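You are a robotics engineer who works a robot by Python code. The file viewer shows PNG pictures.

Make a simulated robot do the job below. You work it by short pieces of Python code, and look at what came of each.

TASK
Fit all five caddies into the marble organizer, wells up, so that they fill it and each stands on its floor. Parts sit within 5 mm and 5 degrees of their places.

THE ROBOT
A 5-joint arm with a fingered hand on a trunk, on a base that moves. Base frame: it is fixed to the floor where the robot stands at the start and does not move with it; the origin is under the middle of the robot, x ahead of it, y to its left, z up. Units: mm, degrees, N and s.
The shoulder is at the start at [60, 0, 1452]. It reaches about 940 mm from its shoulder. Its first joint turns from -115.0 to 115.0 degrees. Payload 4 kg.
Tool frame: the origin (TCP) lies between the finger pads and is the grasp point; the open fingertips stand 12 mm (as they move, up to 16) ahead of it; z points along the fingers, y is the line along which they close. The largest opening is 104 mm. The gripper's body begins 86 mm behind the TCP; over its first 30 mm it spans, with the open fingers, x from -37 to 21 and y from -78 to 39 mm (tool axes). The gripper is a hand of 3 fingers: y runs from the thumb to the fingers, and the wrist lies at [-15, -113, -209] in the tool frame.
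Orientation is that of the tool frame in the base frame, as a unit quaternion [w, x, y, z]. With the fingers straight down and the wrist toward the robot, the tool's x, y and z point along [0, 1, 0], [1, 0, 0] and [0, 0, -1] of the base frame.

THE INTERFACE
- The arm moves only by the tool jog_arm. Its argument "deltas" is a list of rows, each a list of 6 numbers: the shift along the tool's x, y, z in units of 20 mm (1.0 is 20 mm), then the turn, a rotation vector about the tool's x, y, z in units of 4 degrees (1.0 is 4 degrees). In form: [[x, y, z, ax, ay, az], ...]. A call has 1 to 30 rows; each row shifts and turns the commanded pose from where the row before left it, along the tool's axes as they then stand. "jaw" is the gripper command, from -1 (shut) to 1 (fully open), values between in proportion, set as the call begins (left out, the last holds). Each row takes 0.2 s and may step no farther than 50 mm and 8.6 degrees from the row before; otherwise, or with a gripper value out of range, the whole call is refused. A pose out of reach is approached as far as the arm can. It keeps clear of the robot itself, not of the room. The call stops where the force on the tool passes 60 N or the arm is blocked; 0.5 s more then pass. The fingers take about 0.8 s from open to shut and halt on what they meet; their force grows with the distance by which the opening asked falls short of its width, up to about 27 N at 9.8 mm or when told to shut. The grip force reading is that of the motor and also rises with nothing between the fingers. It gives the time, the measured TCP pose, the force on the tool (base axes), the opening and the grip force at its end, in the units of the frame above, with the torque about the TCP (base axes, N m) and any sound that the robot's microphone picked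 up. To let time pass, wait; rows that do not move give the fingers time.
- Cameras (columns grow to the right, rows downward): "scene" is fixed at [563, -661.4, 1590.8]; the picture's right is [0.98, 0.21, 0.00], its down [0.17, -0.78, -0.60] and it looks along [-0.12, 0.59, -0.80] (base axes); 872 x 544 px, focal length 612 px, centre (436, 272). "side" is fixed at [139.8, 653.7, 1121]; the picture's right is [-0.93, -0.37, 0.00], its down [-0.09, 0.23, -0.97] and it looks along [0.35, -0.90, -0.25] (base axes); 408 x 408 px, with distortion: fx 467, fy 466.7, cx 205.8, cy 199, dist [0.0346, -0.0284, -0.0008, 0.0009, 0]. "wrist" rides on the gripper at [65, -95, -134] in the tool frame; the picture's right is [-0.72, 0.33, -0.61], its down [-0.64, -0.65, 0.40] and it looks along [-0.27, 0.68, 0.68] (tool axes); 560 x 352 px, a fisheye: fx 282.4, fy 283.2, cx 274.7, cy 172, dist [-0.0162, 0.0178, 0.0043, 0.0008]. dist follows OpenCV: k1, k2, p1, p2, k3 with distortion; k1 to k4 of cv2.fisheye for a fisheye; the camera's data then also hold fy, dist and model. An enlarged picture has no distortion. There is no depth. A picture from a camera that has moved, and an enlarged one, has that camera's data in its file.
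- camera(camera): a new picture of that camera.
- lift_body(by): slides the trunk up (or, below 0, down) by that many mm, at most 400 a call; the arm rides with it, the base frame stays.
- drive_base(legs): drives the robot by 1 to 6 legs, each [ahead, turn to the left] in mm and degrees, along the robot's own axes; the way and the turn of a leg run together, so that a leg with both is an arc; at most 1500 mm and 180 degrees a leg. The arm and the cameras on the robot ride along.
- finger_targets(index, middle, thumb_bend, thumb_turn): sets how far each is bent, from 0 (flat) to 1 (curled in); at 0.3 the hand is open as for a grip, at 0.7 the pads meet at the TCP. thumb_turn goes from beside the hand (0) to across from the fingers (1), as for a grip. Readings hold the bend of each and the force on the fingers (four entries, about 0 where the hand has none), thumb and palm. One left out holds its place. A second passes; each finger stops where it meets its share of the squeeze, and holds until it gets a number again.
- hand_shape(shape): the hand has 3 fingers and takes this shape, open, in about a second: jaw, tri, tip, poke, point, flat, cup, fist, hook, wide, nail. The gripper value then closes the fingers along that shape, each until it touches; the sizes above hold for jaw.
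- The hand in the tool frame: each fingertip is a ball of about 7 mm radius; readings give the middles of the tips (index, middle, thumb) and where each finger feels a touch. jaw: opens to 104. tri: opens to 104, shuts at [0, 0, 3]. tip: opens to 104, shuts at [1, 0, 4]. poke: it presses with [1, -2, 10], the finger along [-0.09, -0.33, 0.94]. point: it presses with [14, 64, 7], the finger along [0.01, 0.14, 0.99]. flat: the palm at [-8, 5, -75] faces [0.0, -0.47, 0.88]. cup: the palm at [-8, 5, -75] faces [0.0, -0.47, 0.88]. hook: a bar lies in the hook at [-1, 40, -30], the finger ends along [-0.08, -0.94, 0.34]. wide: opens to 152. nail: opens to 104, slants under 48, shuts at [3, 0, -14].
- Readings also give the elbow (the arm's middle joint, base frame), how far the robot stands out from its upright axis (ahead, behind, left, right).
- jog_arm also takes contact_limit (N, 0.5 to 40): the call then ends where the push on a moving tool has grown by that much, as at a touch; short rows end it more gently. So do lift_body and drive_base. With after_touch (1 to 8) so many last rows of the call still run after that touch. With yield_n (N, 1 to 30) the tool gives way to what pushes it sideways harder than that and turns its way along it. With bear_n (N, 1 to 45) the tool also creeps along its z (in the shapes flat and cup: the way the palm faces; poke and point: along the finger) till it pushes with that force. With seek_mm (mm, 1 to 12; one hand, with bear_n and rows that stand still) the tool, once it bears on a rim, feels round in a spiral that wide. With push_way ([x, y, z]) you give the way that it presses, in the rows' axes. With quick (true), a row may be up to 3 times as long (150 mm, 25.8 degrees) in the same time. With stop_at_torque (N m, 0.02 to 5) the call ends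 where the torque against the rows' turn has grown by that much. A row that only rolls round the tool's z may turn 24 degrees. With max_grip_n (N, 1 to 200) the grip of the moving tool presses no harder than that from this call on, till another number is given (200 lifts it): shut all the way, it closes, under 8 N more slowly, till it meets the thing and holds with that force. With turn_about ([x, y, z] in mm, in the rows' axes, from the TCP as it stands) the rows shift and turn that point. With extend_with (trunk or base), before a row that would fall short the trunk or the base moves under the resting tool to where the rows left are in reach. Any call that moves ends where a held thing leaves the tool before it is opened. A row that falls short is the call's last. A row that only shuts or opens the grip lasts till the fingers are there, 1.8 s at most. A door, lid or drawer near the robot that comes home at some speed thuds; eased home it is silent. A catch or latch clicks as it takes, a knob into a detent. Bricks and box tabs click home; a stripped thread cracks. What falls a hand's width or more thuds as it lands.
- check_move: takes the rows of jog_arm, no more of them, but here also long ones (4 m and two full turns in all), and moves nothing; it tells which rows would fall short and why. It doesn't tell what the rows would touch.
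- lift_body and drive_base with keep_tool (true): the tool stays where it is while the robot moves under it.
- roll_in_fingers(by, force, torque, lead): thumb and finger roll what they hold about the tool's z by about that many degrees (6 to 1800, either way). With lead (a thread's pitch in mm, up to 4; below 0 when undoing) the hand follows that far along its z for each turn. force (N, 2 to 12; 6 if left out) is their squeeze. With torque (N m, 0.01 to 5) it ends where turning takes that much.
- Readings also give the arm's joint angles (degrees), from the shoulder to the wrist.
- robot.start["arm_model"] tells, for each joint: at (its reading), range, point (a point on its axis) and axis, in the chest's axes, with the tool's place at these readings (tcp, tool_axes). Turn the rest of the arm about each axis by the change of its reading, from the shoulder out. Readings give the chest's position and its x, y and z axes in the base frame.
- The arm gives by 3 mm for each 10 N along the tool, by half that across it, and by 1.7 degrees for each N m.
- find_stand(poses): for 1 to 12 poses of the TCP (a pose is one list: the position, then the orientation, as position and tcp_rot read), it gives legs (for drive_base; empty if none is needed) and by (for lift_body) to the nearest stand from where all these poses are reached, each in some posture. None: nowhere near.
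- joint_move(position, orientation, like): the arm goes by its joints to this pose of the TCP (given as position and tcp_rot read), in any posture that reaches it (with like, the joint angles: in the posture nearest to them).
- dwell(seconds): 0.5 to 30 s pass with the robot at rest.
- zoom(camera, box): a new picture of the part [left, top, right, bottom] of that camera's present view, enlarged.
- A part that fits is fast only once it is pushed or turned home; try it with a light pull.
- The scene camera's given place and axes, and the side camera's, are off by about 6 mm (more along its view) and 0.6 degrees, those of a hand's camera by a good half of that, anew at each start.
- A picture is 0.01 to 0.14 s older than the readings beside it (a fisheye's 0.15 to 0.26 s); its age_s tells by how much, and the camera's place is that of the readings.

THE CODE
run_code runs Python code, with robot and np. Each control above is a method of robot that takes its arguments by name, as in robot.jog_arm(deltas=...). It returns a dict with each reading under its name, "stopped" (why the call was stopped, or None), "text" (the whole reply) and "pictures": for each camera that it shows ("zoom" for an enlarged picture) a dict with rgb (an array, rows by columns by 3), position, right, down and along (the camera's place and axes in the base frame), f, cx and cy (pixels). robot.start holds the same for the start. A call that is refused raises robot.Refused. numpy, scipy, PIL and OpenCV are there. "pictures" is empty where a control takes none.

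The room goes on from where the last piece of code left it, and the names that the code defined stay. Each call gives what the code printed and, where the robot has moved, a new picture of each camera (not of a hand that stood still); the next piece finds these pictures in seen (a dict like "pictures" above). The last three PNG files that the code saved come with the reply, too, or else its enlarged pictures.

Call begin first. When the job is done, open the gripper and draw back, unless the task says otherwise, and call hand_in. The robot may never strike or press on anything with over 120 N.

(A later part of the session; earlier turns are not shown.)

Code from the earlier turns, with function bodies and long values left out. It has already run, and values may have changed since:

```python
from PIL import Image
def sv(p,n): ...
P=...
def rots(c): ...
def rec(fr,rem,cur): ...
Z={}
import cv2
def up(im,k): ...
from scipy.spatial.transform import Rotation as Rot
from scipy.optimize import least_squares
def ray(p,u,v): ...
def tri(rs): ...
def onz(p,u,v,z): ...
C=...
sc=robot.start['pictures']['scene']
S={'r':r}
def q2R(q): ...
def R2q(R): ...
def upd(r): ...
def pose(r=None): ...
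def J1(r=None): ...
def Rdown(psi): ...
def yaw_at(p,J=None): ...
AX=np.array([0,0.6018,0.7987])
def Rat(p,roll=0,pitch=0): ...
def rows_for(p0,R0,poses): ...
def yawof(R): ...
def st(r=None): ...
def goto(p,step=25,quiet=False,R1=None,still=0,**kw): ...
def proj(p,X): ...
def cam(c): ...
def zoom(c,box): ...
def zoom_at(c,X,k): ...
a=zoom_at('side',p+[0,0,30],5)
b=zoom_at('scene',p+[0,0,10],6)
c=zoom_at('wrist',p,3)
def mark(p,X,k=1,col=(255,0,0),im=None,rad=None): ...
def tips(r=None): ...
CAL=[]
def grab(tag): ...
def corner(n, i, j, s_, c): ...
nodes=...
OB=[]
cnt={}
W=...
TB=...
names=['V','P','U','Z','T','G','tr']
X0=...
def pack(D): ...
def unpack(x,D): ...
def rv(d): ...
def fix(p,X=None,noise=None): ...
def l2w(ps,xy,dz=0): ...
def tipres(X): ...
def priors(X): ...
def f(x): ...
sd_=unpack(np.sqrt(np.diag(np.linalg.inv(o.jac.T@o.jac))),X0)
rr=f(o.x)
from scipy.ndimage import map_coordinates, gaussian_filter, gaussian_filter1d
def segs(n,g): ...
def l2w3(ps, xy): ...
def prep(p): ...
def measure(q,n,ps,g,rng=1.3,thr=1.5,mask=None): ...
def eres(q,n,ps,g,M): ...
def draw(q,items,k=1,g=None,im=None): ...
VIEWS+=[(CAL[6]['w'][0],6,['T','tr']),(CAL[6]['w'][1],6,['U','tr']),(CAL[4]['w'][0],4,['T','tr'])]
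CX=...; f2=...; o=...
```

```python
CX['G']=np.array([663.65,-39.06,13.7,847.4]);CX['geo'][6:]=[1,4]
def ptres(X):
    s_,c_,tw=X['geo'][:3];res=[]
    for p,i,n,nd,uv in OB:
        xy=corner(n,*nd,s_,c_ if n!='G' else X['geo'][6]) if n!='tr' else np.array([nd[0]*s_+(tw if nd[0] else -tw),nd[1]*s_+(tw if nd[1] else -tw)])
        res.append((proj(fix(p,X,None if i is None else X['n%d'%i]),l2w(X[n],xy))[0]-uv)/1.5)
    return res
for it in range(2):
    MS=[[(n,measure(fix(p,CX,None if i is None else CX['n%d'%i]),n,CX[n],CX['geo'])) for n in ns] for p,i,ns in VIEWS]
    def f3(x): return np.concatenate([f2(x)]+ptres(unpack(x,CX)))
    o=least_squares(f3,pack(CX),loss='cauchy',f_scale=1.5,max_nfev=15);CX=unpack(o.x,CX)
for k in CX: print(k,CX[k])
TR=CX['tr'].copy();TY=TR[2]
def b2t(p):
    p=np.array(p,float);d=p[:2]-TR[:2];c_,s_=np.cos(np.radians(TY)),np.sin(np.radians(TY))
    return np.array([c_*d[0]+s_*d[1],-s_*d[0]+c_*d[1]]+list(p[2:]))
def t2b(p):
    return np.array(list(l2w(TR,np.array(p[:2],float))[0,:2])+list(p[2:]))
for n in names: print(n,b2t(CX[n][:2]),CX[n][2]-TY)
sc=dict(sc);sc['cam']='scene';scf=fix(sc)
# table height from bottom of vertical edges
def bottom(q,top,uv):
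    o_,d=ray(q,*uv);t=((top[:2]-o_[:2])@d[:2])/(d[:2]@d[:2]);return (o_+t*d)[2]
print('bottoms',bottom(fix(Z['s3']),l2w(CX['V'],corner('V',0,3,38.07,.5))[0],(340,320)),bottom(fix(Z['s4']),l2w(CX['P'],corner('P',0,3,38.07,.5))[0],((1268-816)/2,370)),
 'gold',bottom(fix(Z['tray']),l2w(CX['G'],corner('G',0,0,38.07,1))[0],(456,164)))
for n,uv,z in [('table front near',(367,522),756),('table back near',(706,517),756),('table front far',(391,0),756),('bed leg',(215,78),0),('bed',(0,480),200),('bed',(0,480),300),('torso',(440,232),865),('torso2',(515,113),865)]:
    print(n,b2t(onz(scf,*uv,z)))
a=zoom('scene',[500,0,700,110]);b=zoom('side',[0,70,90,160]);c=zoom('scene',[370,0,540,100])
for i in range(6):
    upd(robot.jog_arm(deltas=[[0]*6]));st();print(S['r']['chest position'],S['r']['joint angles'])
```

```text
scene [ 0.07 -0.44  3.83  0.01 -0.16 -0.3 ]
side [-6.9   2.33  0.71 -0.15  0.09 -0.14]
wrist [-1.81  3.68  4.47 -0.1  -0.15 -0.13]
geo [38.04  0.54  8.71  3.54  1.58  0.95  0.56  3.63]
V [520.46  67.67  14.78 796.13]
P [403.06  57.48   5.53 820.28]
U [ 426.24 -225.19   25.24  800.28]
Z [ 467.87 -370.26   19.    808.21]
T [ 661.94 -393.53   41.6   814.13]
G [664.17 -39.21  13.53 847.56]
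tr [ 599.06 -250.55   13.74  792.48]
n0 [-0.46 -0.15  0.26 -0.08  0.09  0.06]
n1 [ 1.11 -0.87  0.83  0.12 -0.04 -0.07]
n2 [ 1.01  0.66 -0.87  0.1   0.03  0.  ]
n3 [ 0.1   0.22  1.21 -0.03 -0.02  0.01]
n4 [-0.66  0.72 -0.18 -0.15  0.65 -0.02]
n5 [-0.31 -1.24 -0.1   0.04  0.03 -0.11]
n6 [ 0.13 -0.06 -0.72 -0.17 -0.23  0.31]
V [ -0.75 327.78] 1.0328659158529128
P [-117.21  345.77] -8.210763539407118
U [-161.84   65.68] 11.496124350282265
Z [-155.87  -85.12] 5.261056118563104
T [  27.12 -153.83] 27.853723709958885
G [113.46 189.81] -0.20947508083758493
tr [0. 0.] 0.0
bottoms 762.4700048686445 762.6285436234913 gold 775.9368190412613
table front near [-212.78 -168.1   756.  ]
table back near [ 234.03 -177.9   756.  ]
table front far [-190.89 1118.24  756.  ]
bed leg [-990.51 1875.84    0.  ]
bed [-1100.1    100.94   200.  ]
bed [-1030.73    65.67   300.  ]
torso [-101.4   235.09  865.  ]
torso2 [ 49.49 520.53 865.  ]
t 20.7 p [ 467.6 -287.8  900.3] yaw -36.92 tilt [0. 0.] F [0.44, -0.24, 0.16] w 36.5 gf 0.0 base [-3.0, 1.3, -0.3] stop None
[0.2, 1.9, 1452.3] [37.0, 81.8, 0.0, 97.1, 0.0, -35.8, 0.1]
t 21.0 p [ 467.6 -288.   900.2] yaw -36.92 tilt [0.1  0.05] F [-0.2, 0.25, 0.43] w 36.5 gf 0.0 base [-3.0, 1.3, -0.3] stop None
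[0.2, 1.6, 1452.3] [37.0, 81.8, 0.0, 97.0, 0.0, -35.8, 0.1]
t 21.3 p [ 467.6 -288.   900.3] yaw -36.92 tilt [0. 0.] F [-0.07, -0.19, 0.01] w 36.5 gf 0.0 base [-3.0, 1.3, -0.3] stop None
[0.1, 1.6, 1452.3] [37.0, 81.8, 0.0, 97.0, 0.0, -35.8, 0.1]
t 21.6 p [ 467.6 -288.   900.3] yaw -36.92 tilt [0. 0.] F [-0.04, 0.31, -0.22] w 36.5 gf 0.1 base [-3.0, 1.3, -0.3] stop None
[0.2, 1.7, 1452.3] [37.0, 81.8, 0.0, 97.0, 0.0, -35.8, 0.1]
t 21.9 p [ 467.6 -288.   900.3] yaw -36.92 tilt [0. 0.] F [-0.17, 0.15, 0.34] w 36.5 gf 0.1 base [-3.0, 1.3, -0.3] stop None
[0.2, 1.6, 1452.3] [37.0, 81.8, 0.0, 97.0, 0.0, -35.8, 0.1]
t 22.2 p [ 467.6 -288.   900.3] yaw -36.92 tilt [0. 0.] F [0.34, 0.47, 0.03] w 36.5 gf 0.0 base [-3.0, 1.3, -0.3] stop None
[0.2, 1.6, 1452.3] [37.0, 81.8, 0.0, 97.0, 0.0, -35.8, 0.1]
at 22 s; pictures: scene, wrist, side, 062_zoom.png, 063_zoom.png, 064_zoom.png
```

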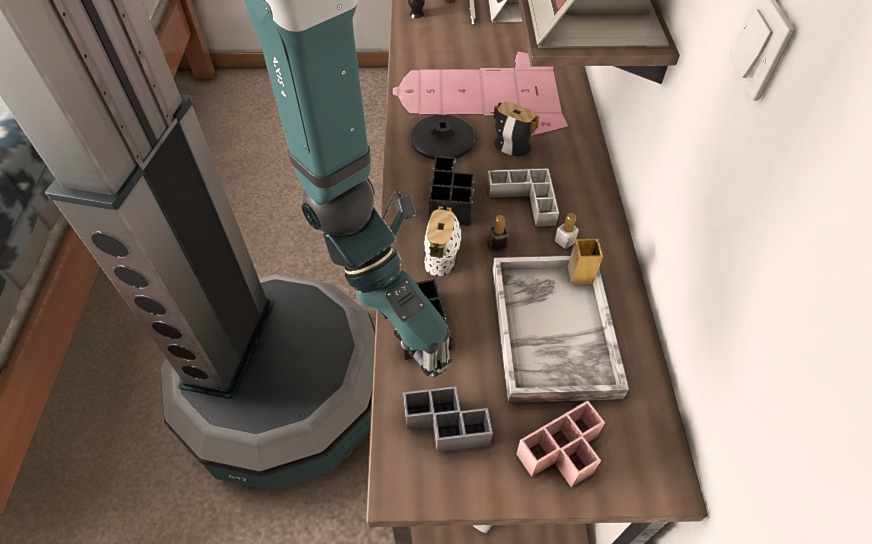

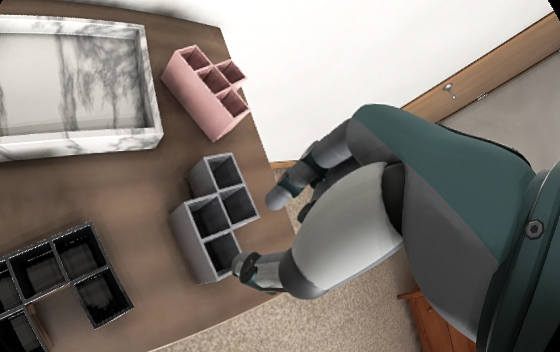

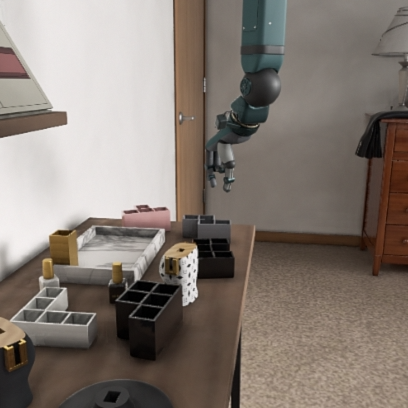

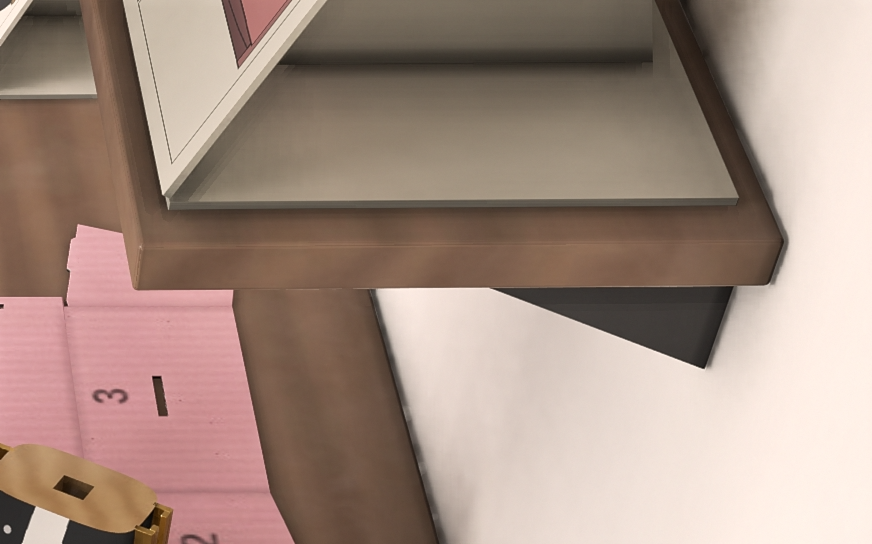

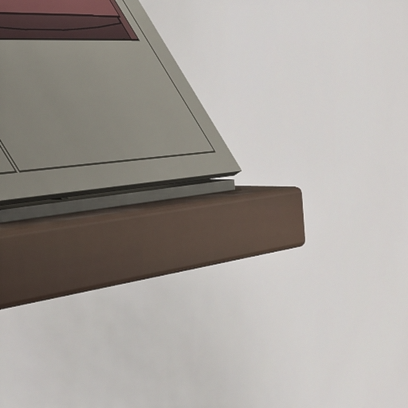

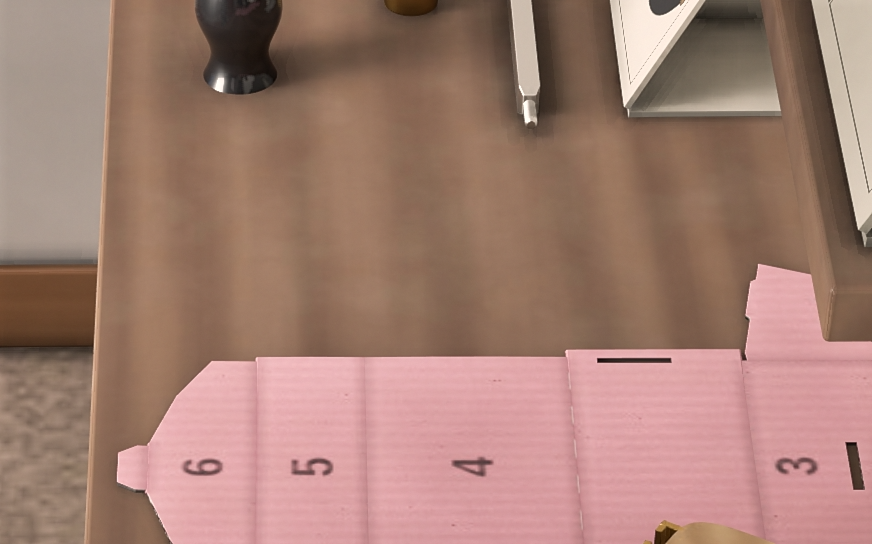

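```python
for p1,p2 in (((139,245),(302,187)),((133,289),(305,245))):
    x,e=tri([ray(fix(a),*p1),ray(fix(b),*p2)]);print('shelf',b2t(x),e)
ZT=760.
print([b2t(onz(scf,*uv,ZT)) for uv in((367,522),(706,517),(391,0),(417,18))])
goto(t2b([40,110,880]))
print(robot.check_move(deltas=[[0,0,5.5,0,0,0]])['text'])
r=upd(robot.lift_body(by=-100));st()
goto(t2b([60,110,800]),jaw=-0.8,still=2)
print(S['r']['fingertips'])
r=goto(t2b([60,110,770]),step=2,contact_limit=2);print(r['text'])
print(tips())
```

```text
shelf [  34.33  376.79 1080.28] [np.float64(0.04602434126540541), np.float64(0.046024341265403196)]
shelf [  34.5   377.35 1063.17] [np.float64(0.15864281291357293), np.float64(0.1586428129134617)]
[array([-212.4 , -169.17,  760.  ]), array([ 232.28, -178.92,  760.  ]), array([-190.61, 1111.04,  760.  ]), array([-125.54, 1025.02,  760.  ])]
t 24.5 p [ 614.7 -137.   880.1] yaw -15.53 tilt [-0.39  0.14] F [-0.1, -0.1, 0.1] w 36.5 gf 0.2 base [-3.0, 1.3, -0.3] stop None
every row is in reach
fingertips at the last pose, as now bent (base frame): [[638.0, -143.0, 765.0], [607.0, -143.0, 816.0], [588.0, -129.0, 766.0]]
t 26.0 p [ 614.5 -136.9  784. ] yaw -15.53 tilt [0.09 0.07] F [-0.2, -0.3, 5.8] w 36.7 gf 0.1 base [-3.0, 1.3, -0.3] stop None
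t 27.1 p [ 630.4 -130.6  796.4] yaw -14.38 tilt [-0.3  0.2] F [-0.36, -0.17, 0.2] w 10.3 gf 0.1 base [-3.0, 1.3, -0.3] stop None
[[2.3, 5.1, 2.1], [-9.1, -2.8, -48.3], [0.2, -8.3, 1.5]]
t 29.3 p [ 631.  -128.3  785. ] yaw -14.38 tilt [-0.3  0.2] F [-0.3, 0.5, 1.1] w 10.6 gf 0.2 base [-3.0, 1.3, -0.3] stop stopped in row 8: the force on the tool changed by as much as was asked; the commanded pose now lies on the row's line, as far along as the tool got
time: 29.3
position: [631.0, -128.3, 785.0]
tcp_rot: [-0.003, 0.79, 0.613, -0.001]
contact_force: [-0.3, 0.5, 1.1]
torque: [0.04, -0.03, 0.02]
grip_width: 10.6
grasp_force: 0.2
shape: tip
bend: [0.65, 0.93, 0.65, 1.0]
finger forces: [1.5, 0.0, 0.1, 0.1, 0.1, 0.1]
fingertips: [[0.6, 11.9, 4.6], [-9.8, -3.7, -47.2], [-0.5, -13.1, 2.7]]
touch: [[3.5, 14.6, 13.4], -, -]
joint angles: [14.2, 88.3, 0.0, 75.8, 0.0, -20.9, 0.2]
elbow: [388.2, -83.4, 1325.4]
joints allow a turn about the tool's z of: [0.0, 0.0]
trunk travel left (down, up): [-866.0, 124.0]
robot x, y, heading: [-3.0, 1.3, -0.3]
stands out: [674.0, 286.0, 326.0, 326.0]
chest position: [-0.6, -0.2, 1351.9]
chest axes: [[1.0, 0.0001, 0.0003], [-0.0001, 1.0, -0.0001], [-0.0003, 0.0001, 1.0]]
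stopped in row 8: the force on the tool changed by as much as was asked; the commanded pose now lies on the row's line, as far along as the tool got
[[ 642.65 -130.66  780.33]
 [ 625.23 -137.04  832.2 ]
 [ 618.17 -125.52  782.38]]
at 29 s; pictures: scene, wrist, side
```

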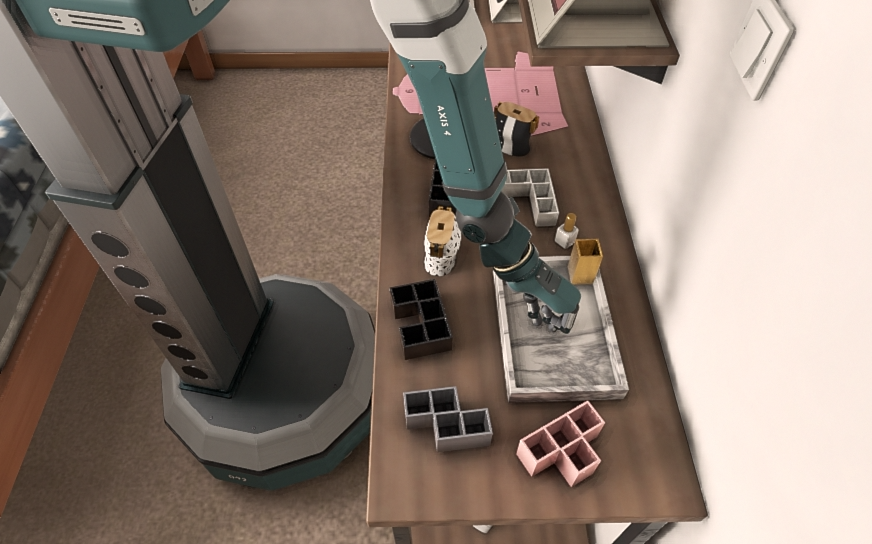

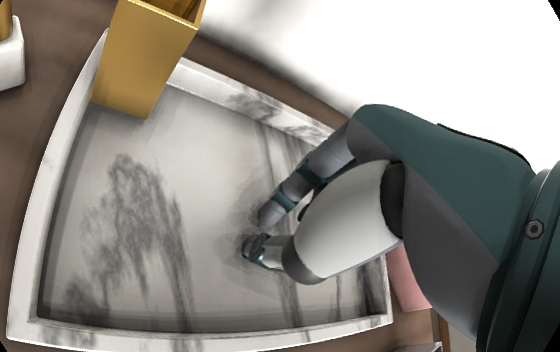

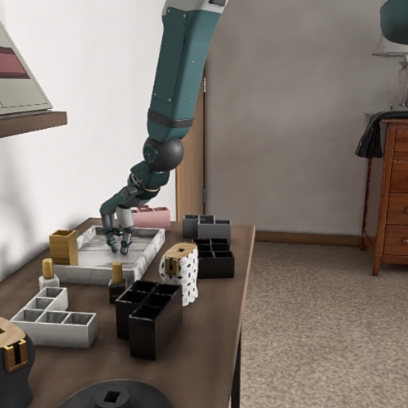

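```python
ZF=772.
def pr_of(p,R):
    e=np.degrees(Rot.from_matrix(Rat(p).T@R).as_rotvec())
    return e[1]/AX[1],e[0]   # roll (from the sideways tilt), pitch
def goto(p,step=25,quiet=False,roll=0,pitch=0,still=0,keep=False,**kw):
    p=np.array(p,float);p0,R0=pose();r0,t0=pr_of(p0,R0)
    if keep: roll,pitch=r0,t0
    R0f=Rat(p0,r0,t0)
    ang=np.degrees(Rot.from_matrix(R0f.T@Rat(p,roll,pitch)).magnitude())
    n=int(max(1,np.ceil(np.linalg.norm(p-p0)/step),np.ceil(ang/4)));n=min(n,30-still)
    ps=[]
    for i in range(1,n+1):
        t=i/n;q=p0+(p-p0)*t
        ps.append((q,Rat(q,r0+(roll-r0)*t,t0+(pitch-t0)*t)))
    r=upd(robot.jog_arm(deltas=rows_for(p0,R0f,ps)+[[0]*6]*still,**kw))
    if not quiet or r['stopped'] or 'short' in r['text']: stt()
    if 'short' in r['text']: print(r['text'].splitlines()[-1])
    return r
def stt(r=None):
    r=r or S['r']; p,R=pose(r)
    print('t',r['time'],'T',b2t(p),'a %.2f'%(yawof(R)-TY),'roll/pitch %.2f %.2f'%pr_of(p,R),'F',r.get('mean force',r['contact_force']),'w',r['grip_width'],'gf',r['grasp_force'],'stop',r['stopped'])
def fine(p,tol=0.4,n=3,roll=0,pitch=0,**kw):
    for i in range(n):
        goto(p,quiet=True,still=2,roll=roll,pitch=pitch,**kw)
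        if S['r']['stopped']: break
        r0,t0=pr_of(*pose())
        if np.linalg.norm(pose()[0]-p)<tol and abs(r0-roll)<.35 and abs(t0-pitch)<.25: break
    stt()
def fitpose(n,ps,views,free=(0,1,2),search=0,rng=1.3,masks=None,prior=None,it=3,verbose=True):
    ps=np.array(ps,float);g=CX['geo'];qs=[v if v.get('fixed') else dict(fix(v),fixed=True) for v in views]
    masks=masks or [None]*len(qs);free=list(free)
    cen=np.mean(P[n],0)*g[0]+g[0]/2 if n!='tr' else np.array([76,114.])
    def app(ps,d):
        full=np.zeros(6);full[free]=d;o_=np.zeros(6);o_[:len(ps)]=ps
        c0=l2w3(o_,cen)[0];o_=o_+full
        c1=l2w3(o_,cen)[0]-full[[0,1,3]];o_[[0,1,3]]+=c0-c1
        return o_
    if search:
        SG=segs(n,g);tt=np.linspace(0,1,7)[None,:,None];pts=(SG[:,:1]+(SG[:,1:]-SG[:,:1])*tt).reshape(-1,2)
        GG=[]
        for q,mk in zip(qs,masks):
            im=gaussian_filter(prep(q),1.0);gy,gx=np.gradient(im)
            if mk is not None: gx=gx*~mk;gy=gy*~mk
            uv=proj(q,l2w3(app(ps,np.zeros(len(free))),SG.reshape(-1,2))).reshape(-1,2,2);t=uv[:,1]-uv[:,0];t/=np.linalg.norm(t,axis=1)[:,None]
            GG.append((gx,gy,np.repeat(t,7,0)))
        best=(-1,None);sy=search/1.5
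        for dyaw in np.arange(-sy,sy+.01,0.7):
            d=np.zeros(len(free));d[2]=dyaw;base=app(ps,d);w0=l2w3(base,pts)
            dd=np.array([(x,y,0) for x in np.arange(-search,search+.01,.6) for y in np.arange(-search,search+.01,.6)])
            sc_=np.zeros(len(dd))
            for q,(gx,gy,t) in zip(qs,GG):
                uv=proj(q,(w0[None]+dd[:,None]).reshape(-1,3))-.5
                A=map_coordinates(gx,[uv[:,1],uv[:,0]],order=1).reshape(len(dd),-1);B=map_coordinates(gy,[uv[:,1],uv[:,0]],order=1).reshape(len(dd),-1)
                sc_+=np.sqrt(np.abs((-A*t[:,1]+B*t[:,0]).reshape(len(dd),-1,7).mean(2))).sum(1)
            i=sc_.argmax()
            if sc_[i]>best[0]: bb=base.copy();bb[:2]+=dd[i,:2];best=(sc_[i],bb)
        ps=best[1]
    for k in range(it):
        Ms=[measure(q,n,app(ps,np.zeros(len(free))),g,rng=rng,mask=mk) for q,mk in zip(qs,masks)]
        fun=lambda d:np.concatenate([eres(q,n,app(ps,d),g,M) for q,M in zip(qs,Ms)]+[d/5])
        o_=least_squares(fun,np.zeros(len(free)),loss='cauchy',f_scale=1.2);ps=app(ps,o_.x)
    if verbose: print(n,'origin',b2t(ps[[0,1,3]]),'yaw %.2f'%(ps[2]-TY),'tilt',ps[4:],'edges',[len(M) for M in Ms],'inl %.2f'%np.mean(np.abs(o_.fun)<1.5))
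    return ps
goto(t2b([60,110,900]));fine(t2b([-100,-250,920]))
v=zoom('scene',[440,230,690,410]);v2=zoom('side',[30,190,170,330])
t1=fitpose('tr',TR,[v]);t0=fitpose('tr',TR,[Z['tray']])
print('bottle',b2t(tri([ray(fix(Z['PV']),480,421),ray(fix(Z['s1']),253,212)])[0]))
print('torso top',b2t(tri([ray(fix(Z['PV']),145,463),ray(fix(Z['s2']),(1228-816)/2,376/2)])[0]))
im=cam('scene');im['cam']='scene';q=fix(im);I=up(q['rgb'],2).copy()
for rad,z_,col in((286,100,(255,0,0)),(286,250,(0,255,0)),(326,100,(0,0,255))):
    mark(q,[[rad*np.cos(t),rad*np.sin(t),z_] for t in np.linspace(0,6.28,60)],2,col,I)
Image.fromarray(I[400:1088,200:1000]).save('a.png')
```

```text
t 30.7 T [ 60.66 110.19 899.7 ] a -28.12 roll/pitch 0.30 -0.14 F [0.0, 0.8, 0.3] w 10.1 gf 0.0 stop None
t 36.1 T [ -99.83 -250.1   919.9 ] a -60.57 roll/pitch -0.42 -0.02 F [0.72, -0.07, 0.05] w 10.1 gf 0.1 stop None
tr origin [ -0.12  -0.02 792.48] yaw -0.05 tilt [0. 0.] edges [34] inl 0.81
tr origin [ -0.12  -0.03 792.48] yaw -0.05 tilt [0. 0.] edges [34] inl 0.81
bottle [  2.85 291.98 828.31]
torso top [-98.79 263.47 845.69]
at 36 s; pictures: scene, wrist, side, a.png
```

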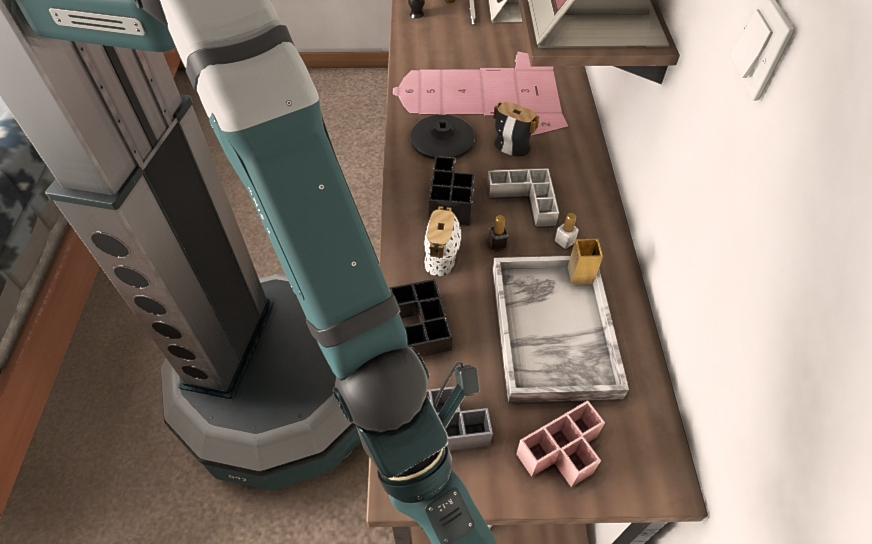

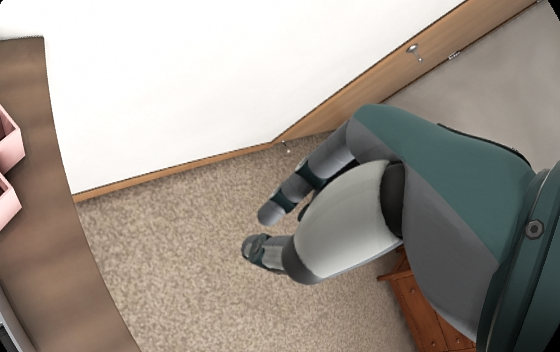

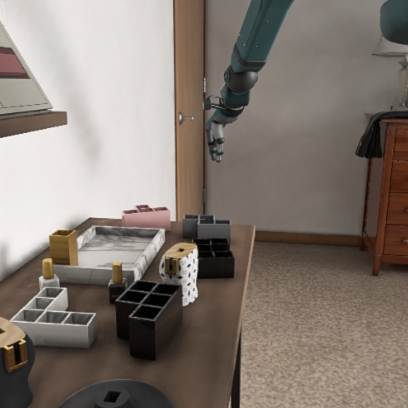

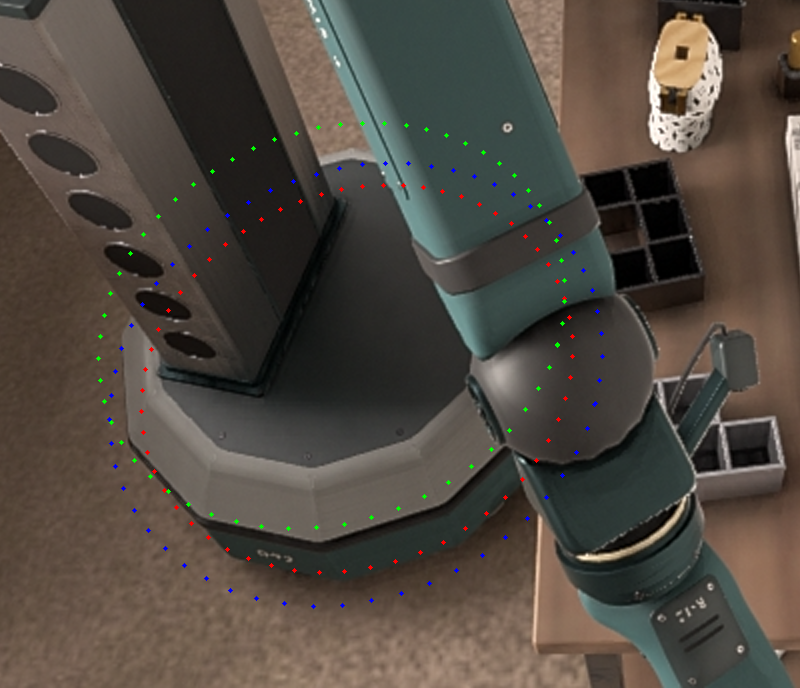

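```python
def base_t(r=None):
    r=r or S['r'];ax=r['chest axes'][0]
    return b2t(r['chest position'][:2]),np.degrees(np.arctan2(ax[1],ax[0]))-TY
def dirv(a): return np.array([np.cos(np.radians(a)),np.sin(np.radians(a))])
def lat_err(pt,a):
    return (b2t(J1()[:2])-np.array(pt[:2]))@dirv(a+90)+15.2
def drive(legs,**kw):
    r=upd(robot.drive_base(legs=[[float(x) for x in l] for l in legs],**kw));c_,h=base_t()
    print('base',c_,'h %.2f'%h,'odo',b2t(r['robot x, y, heading'][:2]),'%.2f'%(r['robot x, y, heading'][2]-TY),'tcp',b2t(r['position']),'w',r['grip_width'],'stop',r['stopped'],'t',r['time']);return r
def node_t(ps,i,j): return b2t(l2w3(np.array(ps),np.array([i,j])*CX['geo'][0])[0])
PS={n:CX[n].copy() for n in 'VPUZT'}
H={n:CX[n][3]-ZT for n in PS};print(H)
nd=node_t(PS['U'],1,2);aU=PS['U'][2]-TY-45
goto(t2b([-140,150,950]))
c_,h=base_t();e=lat_err(nd,aU);print(nd,aU,c_,h,e)
r=drive([[-e/(dirv(h)@dirv(aU+90)),0]]);print(r['text']);print(lat_err(nd,aU))
```

```text
{'V': np.float64(36.125770878471144), 'P': np.float64(60.277371735094675), 'U': np.float64(40.278757973737356), 'Z': np.float64(48.20871549241008), 'T': np.float64(54.12682075939108)}
t 39.9 T [-139.79  150.57  950.6 ] a -36.84 roll/pitch 0.32 -0.13 F [0.5, -0.9, 0.8] w 10.1 gf 0.0 stop None
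[-139.73  147.81  800.28] -33.503875649717735 [-522.58  385.74] -13.743070467399072 22.556176054449093
base [-586.66  401.51] h -13.63 odo [-588.95  402.69] -13.74 tcp [-205.26  166.58  948.4 ] w 10.1 stop None t 41.0
time: 41.0
position: [360.1, -137.5, 948.4]
tcp_rot: [-0.002, 0.834, 0.552, 0.002]
contact_force: [0.7, -0.4, -0.7]
torque: [-0.02, 0.02, -0.03]
grip_width: 10.1
grasp_force: 0.0
shape: tip
bend: [0.65, 0.93, 0.65, 1.0]
finger forces: [0.0, 0.0, 0.0, 0.1, 0.1, 0.1]
fingertips: [[0.6, 11.9, 4.6], [-9.8, -3.7, -47.2], [-0.5, -13.1, 2.7]]
joint angles: [22.7, 55.2, 0.0, 134.3, 0.0, -46.6, 0.5]
elbow: [268.7, -116.0, 1515.6]
trunk travel left (down, up): [-866.0, 124.0]
robot x, y, heading: [-68.7, 0.7, 0.0]
stands out: [472.0, 286.0, 326.0, 326.0]
chest position: [-66.2, 0.1, 1352.2]
chest axes: [[1.0, 0.0019, -0.0016], [-0.0019, 1.0, 0.0], [0.0016, 0.0, 1.0]]
0.44335657572936604
at 41 s; pictures: scene, wrist, side
```

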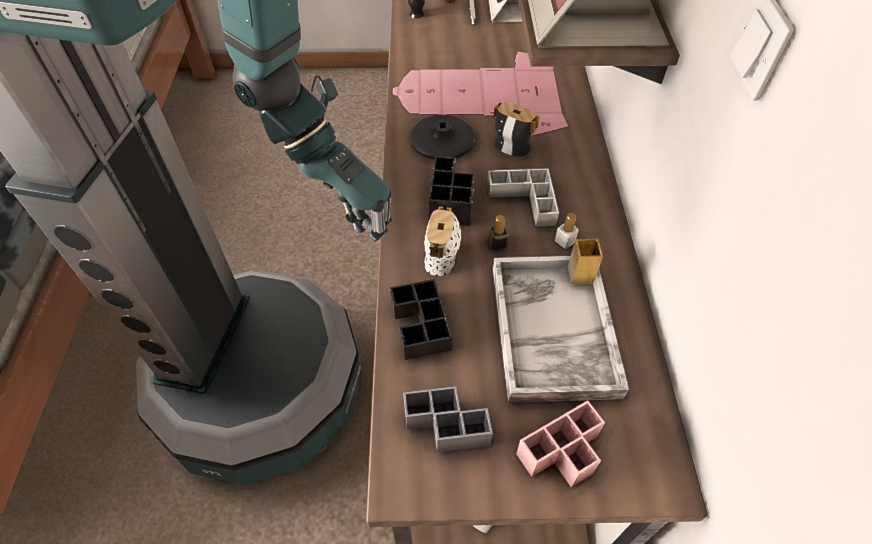

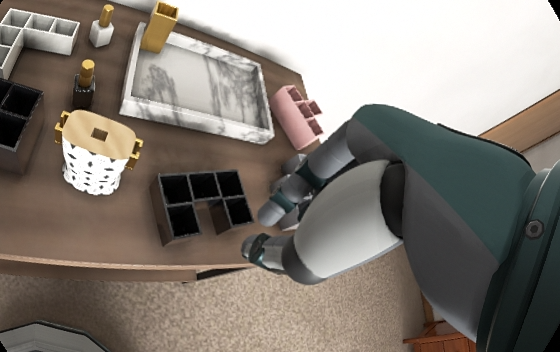

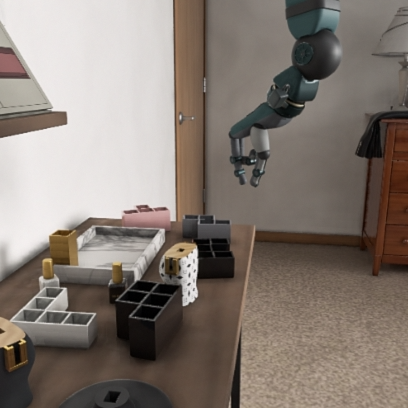

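```python
def gpoint(n,node):
    # local grasp point at a wall crossing (shifted away from a missing cell)
    i,j=node;cs=set(P[n]);g=np.array([i,j])*CX['geo'][0]
    for a_ in(i-1,i):
        for b_ in(j-1,j):
            if (a_,b_) not in cs: g=g-0.98*np.sign([a_+.5-i,b_+.5-j])
    return g
def jw(w): return float(np.clip(w/52-1,-1,1))
def wz(X,half=85):
    p=cam('wrist');p['cam']='wrist';u,v=proj(p,X)[0]
    return zoom('wrist',[max(0,u-half),max(0,v-half),min(560,u+half),min(352,v+half)])
def centre(n,ps): return l2w3(np.array(ps),(np.min(P[n],0)+np.max(P[n],0)+1)*CX['geo'][0]/2)[0]
def handmask(q):
    # rough mask of the hand, from capsules in the tool frame
    t,R=pose();ft=np.array(S['r']['fingertips']);m=np.zeros(q['rgb'].shape[:2],np.uint8)
    I_,M_,T_=ft
    caps=[(I_,I_+[0,10,-14],10),(I_+[0,10,-14],[3,I_[1]*.5+30,-35],11),([3,I_[1]*.5+30,-35],[5,36,-82],12),(M_,[-10,10,-27],11),([-10,10,-27],[-11,36,-33],12),([-11,36,-33],[-11,36,-82],12),
      (T_,T_+[0,-11,-18],11),(T_+[0,-11,-18],[0,T_[1]*.5-27,-50],12),([0,T_[1]*.5-27,-52],[0,-30,-90],17),([-5,25,-88],[-8,-30,-125],28),([-8,-30,-125],[-15,-113,-209],40)]
    for a_,b_,rad in caps:
        for s_ in np.linspace(0,1,12):
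            X=t+R@(np.array(a_)*(1-s_)+np.array(b_)*s_);d=(X-q['position'])@q['along']
            if d<25: continue
            uv=proj(q,X)[0]
            if np.abs(uv).max()<5000: cv2.circle(m,(int(uv[0]),int(uv[1])),int(rad*q['f']/d),1,-1)
    return m>0
def views(X,cams=('scene','wrist','side'),ks=5,half=95):
    out={}
    for c_ in cams:
        v=wz(X,half) if c_=='wrist' else zoom_at(c_,X,ks if c_=='scene' else 4)
        q=dict(fix(v),fixed=True);q['mask']=handmask(q);out[c_]=q
    return out
def show(V,items,name='a.png',tip=True):
    ims=[]
    for c_,q in V.items():
        k={'scene':1,'wrist':1.5,'side':1.5}[c_[:5].rstrip('0123')];im=draw(q,items,k)
        if tip: mark(q,tips()[[0,2]],k,(255,0,0),im,rad=7)
        ims.append(im)
    for i,im in enumerate(ims[:3]): Image.fromarray(im).save('abc'[i]+'.png')
gU=l2w(PS['U'],gpoint('U',(1,2)))[0]
goto(gU+[0,0,70],jaw=jw(28));fine(gU+[0,0,22]);print(S['r']['fingertips'])
V=views(centre('U',PS['U']))
for c_,q in V.items(): fitpose('U',PS['U'],[q],search=3,masks=[q['mask']])
print(b2t(PS['U'][:2]),PS['U'][2]-TY)
show(V,[('U',PS['U'],(0,255,0))])
```

```text
t 42.5 T [-137.82  149.78  873.  ] a -33.12 roll/pitch 0.11 0.09 F [0.4, -0.1, -0.5] w 30.0 gf 0.0 stop None
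t 45.0 T [-138.97  146.76  823.5 ] a -33.53 roll/pitch -0.06 -0.25 F [0.29, -0.27, 0.09] w 30.0 gf 0.0 stop None
[[0.6, 21.0, 2.7], [-9.8, -3.7, -47.2], [-0.2, -22.1, 2.7]]
U origin [-161.74   65.62  800.28] yaw 11.47 tilt [0. 0.] edges [20] inl 0.87
U origin [-159.46   62.87  800.28] yaw 11.84 tilt [0. 0.] edges [15] inl 0.72
U origin [-161.83   62.63  800.28] yaw 11.52 tilt [0. 0.] edges [11] inl 0.86
[-161.84   65.68] 11.496124350282265
at 45 s; pictures: scene, wrist, side, a.png, b.png, c.png
```

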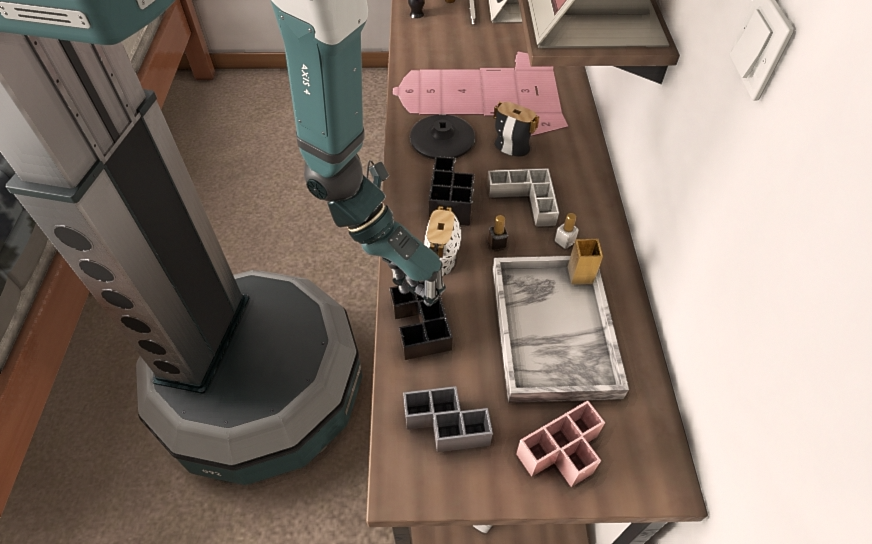

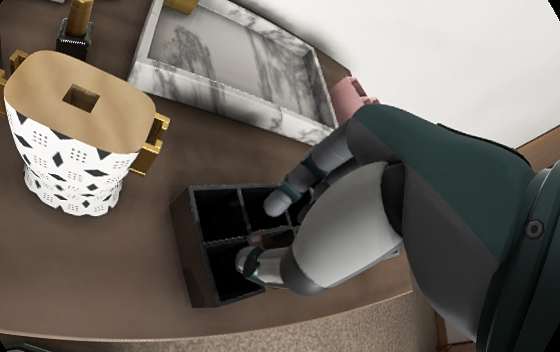

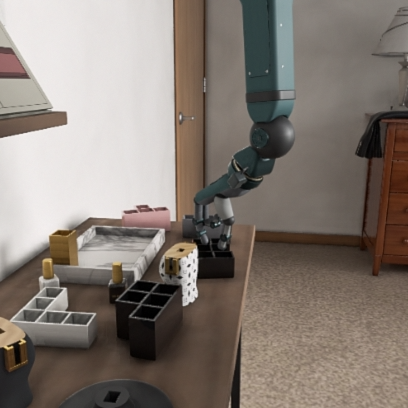

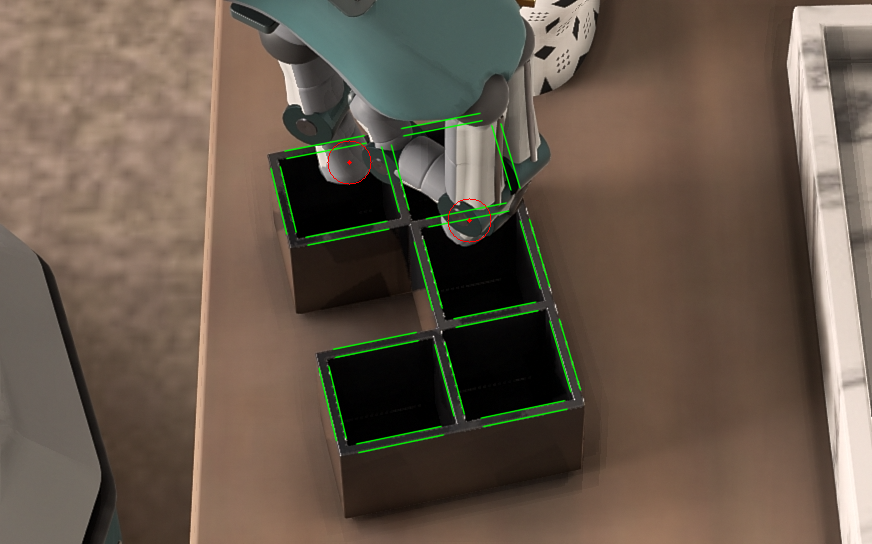

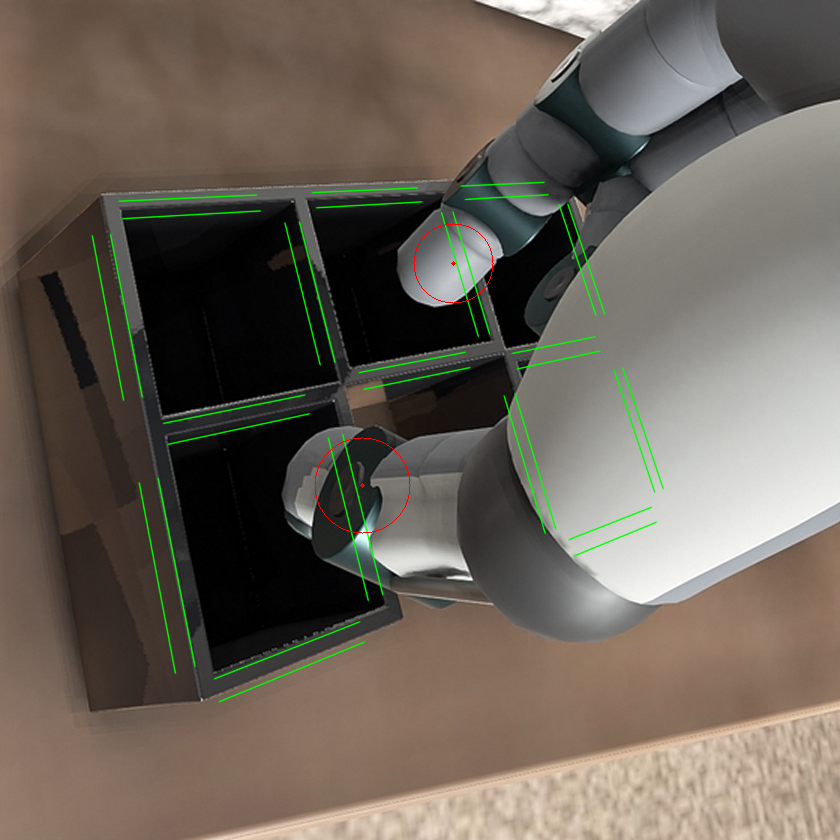

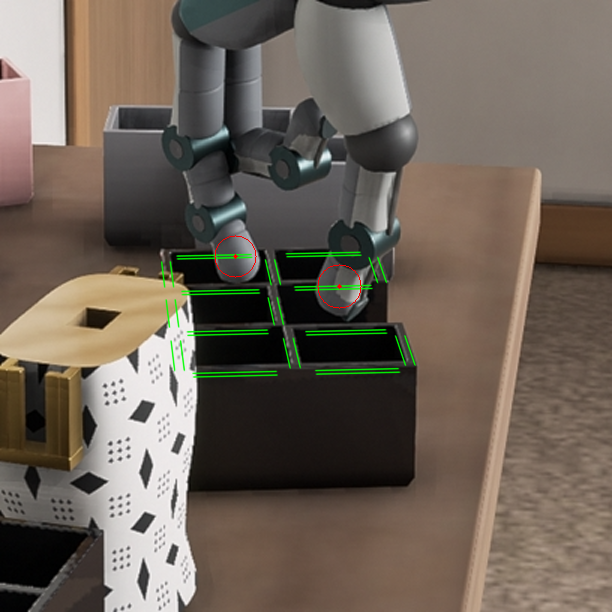

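```python
r=robot.camera(camera='wrist');print([k for k in r if k!='pictures'],r['text'])
def settle(t=0.6): return upd(robot.dwell(seconds=t))
for i in range(3):
    settle();stt();print(S['r']['fingertips'])
V=views(centre('U',PS['U']))
t,R=pose();print(R.T@(V['wrist']['position']-t))
u2=fitpose('U',PS['U']+[0,0,0,2],[Z['U'],Z['s2'],V['side']],free=(0,1,2,3),search=2,masks=[None,None,V['side']['mask']])
for c_,q in V.items(): fitpose('U',u2,[q],search=3,masks=[q['mask']])
show(V,[('U',u2,(0,255,0))])
```

```text
['stopped', 'text', 'taken'] taken
t 45.6 T [-138.97  146.76  823.5 ] a -33.53 roll/pitch -0.06 -0.25 F [0.25, 0.26, 0.06] w 30.0 gf 0.0 stop None
[[0.6, 21.0, 2.7], [-9.8, -3.7, -47.2], [-0.2, -22.1, 2.7]]
t 46.2 T [-138.97  146.76  823.5 ] a -33.53 roll/pitch -0.06 -0.25 F [0.06, -0.12, 0.09] w 30.0 gf 0.1 stop None
[[0.6, 21.0, 2.7], [-9.8, -3.7, -47.2], [-0.2, -22.1, 2.7]]
t 46.8 T [-138.97  146.76  823.5 ] a -33.53 roll/pitch -0.06 -0.25 F [0.13, 0.29, -0.07] w 30.0 gf 0.1 stop None
[[0.6, 21.0, 2.7], [-9.8, -3.7, -47.2], [-0.2, -22.1, 2.7]]
[  64.86  -91.39 -128.  ]
U origin [-161.83   64.75  801.66] yaw 11.51 tilt [0. 0.] edges [32, 14, 11] inl 0.82
U origin [-161.76   64.77  801.66] yaw 11.46 tilt [0. 0.] edges [20] inl 0.91
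U origin [-160.3    65.01  801.66] yaw 11.55 tilt [0. 0.] edges [15] inl 0.83
U origin [-161.75   63.47  801.66] yaw 11.41 tilt [0. 0.] edges [12] inl 0.80
at 47 s; pictures: scene, wrist, side, a.png, b.png, c.png
```

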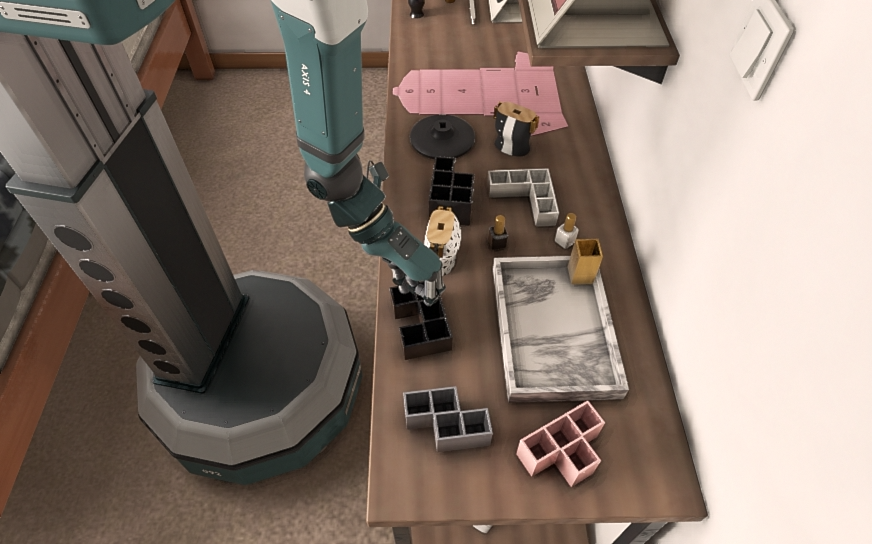

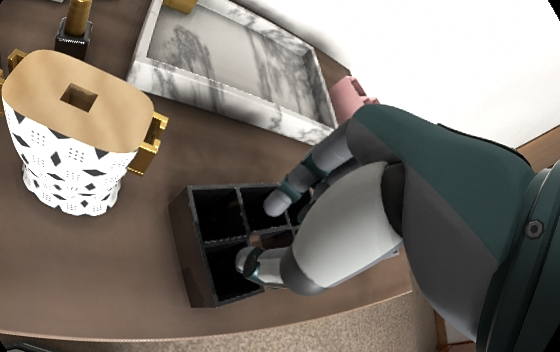

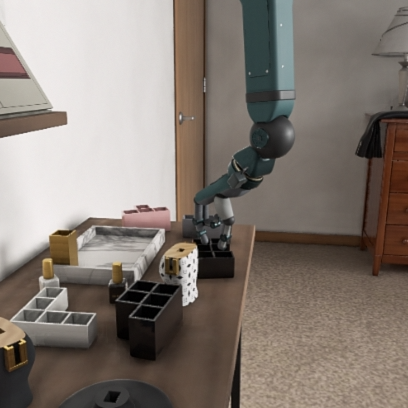

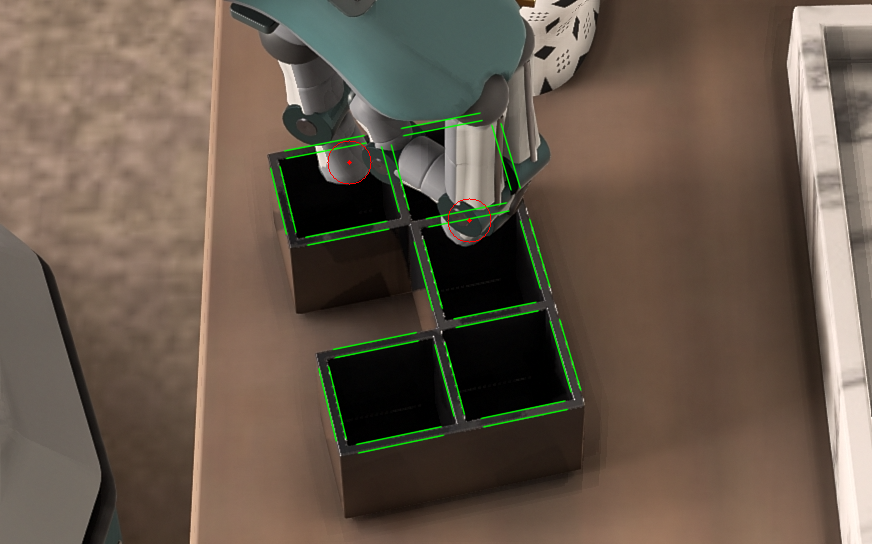

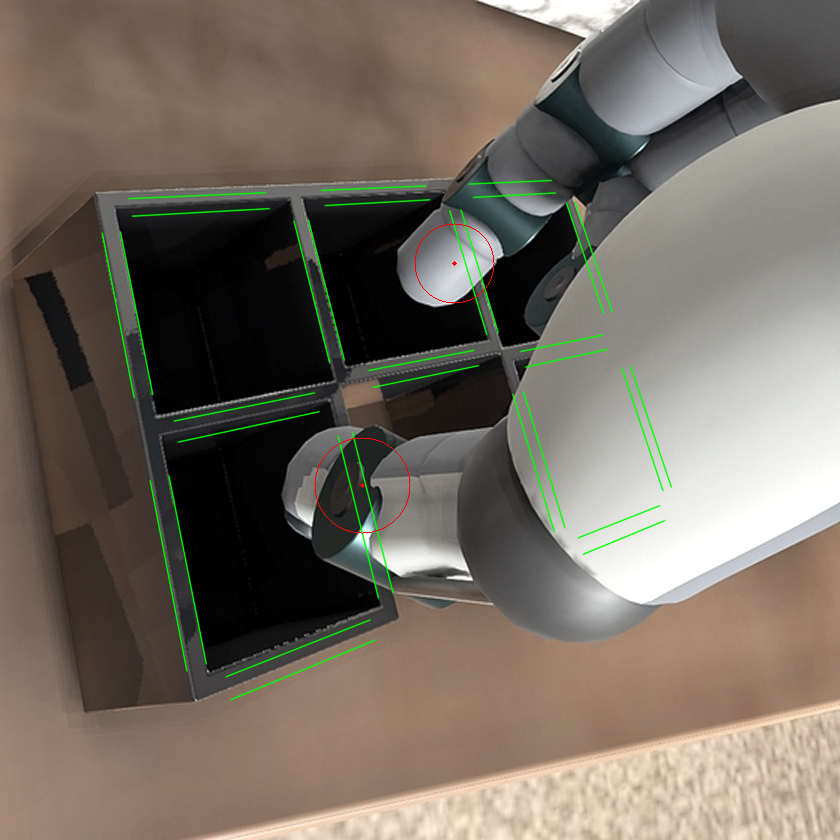

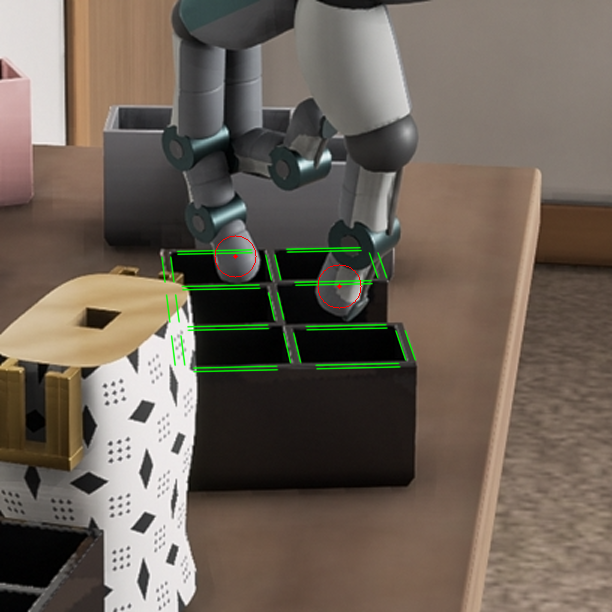

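```python
for d in CAL:
    t,R=d['pose'];w=d['w'][0];print(R.T@(w['position']-t),np.round(R.T@w['along'],4).tolist())
PS['U']=u2[:4].copy();H['U']=42.
def rel(dt,step=4,still=0,quiet=False,roll=0,pitch=0,**kw):
    # relative move in the tray's axes; the orientation follows the arm, plus an optional extra roll/pitch
    p0,R0=pose();d=t2b(dt)-t2b([0,0,0]);n=int(min(30-still,max(1,np.ceil(np.linalg.norm(d)/step))))
    r0,t0=S.get('rp',(0,0))
    ps=[(p0+d*i/n,Rat(p0+d*i/n,r0+roll*i/n,t0+pitch*i/n)) for i in range(1,n+1)]
    r=upd(robot.jog_arm(deltas=rows_for(p0,Rat(p0,r0,t0),ps)+[[0]*6]*still,**kw))
    S['rp']=(r0+roll,t0+pitch)
    if not quiet or r['stopped']: stt()
    if 'short' in r['text']: print(r['text'].splitlines()[-1])
    return r
def hand():
    r=S['r'];print('tips',r['fingertips'],'ff',r['finger forces'],'touch',r.get('touch'),'torque',r['torque'])
r=rel([0,0,-26.5],step=3,contact_limit=2.5,still=2);hand()
if not r['stopped']:
    upd(robot.jog_arm(deltas=[[0]*6]*8,jaw=-1,max_grip_n=7));stt();hand()
    upd(robot.jog_arm(deltas=[[0]*6]*4,jaw=-1,max_grip_n=14));stt();hand()
settle()
V=views(centre('U',PS['U']))
for c_,q in V.items(): fitpose('U',PS['U'],[q],search=3,masks=[q['mask']])
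show(V,[('U',PS['U'],(0,255,0))])
```

```text
[  65.16  -94.88 -135.35] [-0.2709, 0.6851, 0.6762]
[  66.86  -94.75 -133.73] [-0.2701, 0.6829, 0.6787]
[  65.9   -94.57 -133.51] [-0.2705, 0.6826, 0.6789]
[  64.8   -95.78 -134.47] [-0.2684, 0.6849, 0.6773]
[  66.86  -93.67 -133.53] [-0.2679, 0.6832, 0.6794]
[  65.3   -96.79 -134.87] [-0.2681, 0.6845, 0.678]
[  66.74  -94.3  -132.6 ] [-0.2695, 0.6839, 0.678]
t 49.2 T [-139.36  148.09  796.8 ] a -33.37 roll/pitch -0.06 -0.25 F [0.21, 0.2, -0.45] w 30.0 gf 0.0 stop None
tips [[0.6, 21.0, 2.7], [-9.8, -3.7, -47.2], [-0.2, -22.1, 2.7]] ff [0.0, 0.0, 0.1, 0.0, 0.0, 0.0] touch None torque [0.02, -0.03, -0.02]
t 51.8 T [-139.39  148.    797.  ] a -33.37 roll/pitch -0.06 -0.25 F [0.05, -0.17, 0.12] w 10.8 gf 3.9 stop None
tips [[0.9, 13.3, 4.9], [-8.6, -2.9, -53.3], [-0.1, -12.3, 3.0]] ff [2.5, 0.0, 0.1, 0.1, 2.5, 0.0] touch [[2.3, 8.0, 3.8], None, [1.0, -8.0, 3.3]] torque [-0.02, 0.04, -0.01]
t 52.7 T [-139.36  148.09  797.1 ] a -33.37 roll/pitch -0.06 -0.25 F [0.07, 0.28, 0.26] w 7.9 gf 6.2 stop None
tips [[1.4, 12.1, 4.3], [-8.6, -2.0, -57.6], [-0.1, -12.3, 3.0]] ff [5.4, 0.1, 0.1, 0.0, 5.4, 0.1] touch [[0.7, 8.3, 4.2], None, [0.5, -7.1, 3.1]] torque [-0.02, -0.01, 0.0]
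U origin [-160.64   66.26  801.66] yaw 12.22 tilt [0. 0.] edges [16] inl 0.95
U origin [-161.9    65.17  801.66] yaw 11.94 tilt [0. 0.] edges [8] inl 0.73
U origin [-161.6    65.78  801.66] yaw 11.67 tilt [0. 0.] edges [6] inl 0.78
at 53 s; pictures: scene, wrist, side, a.png, b.png, c.png
```

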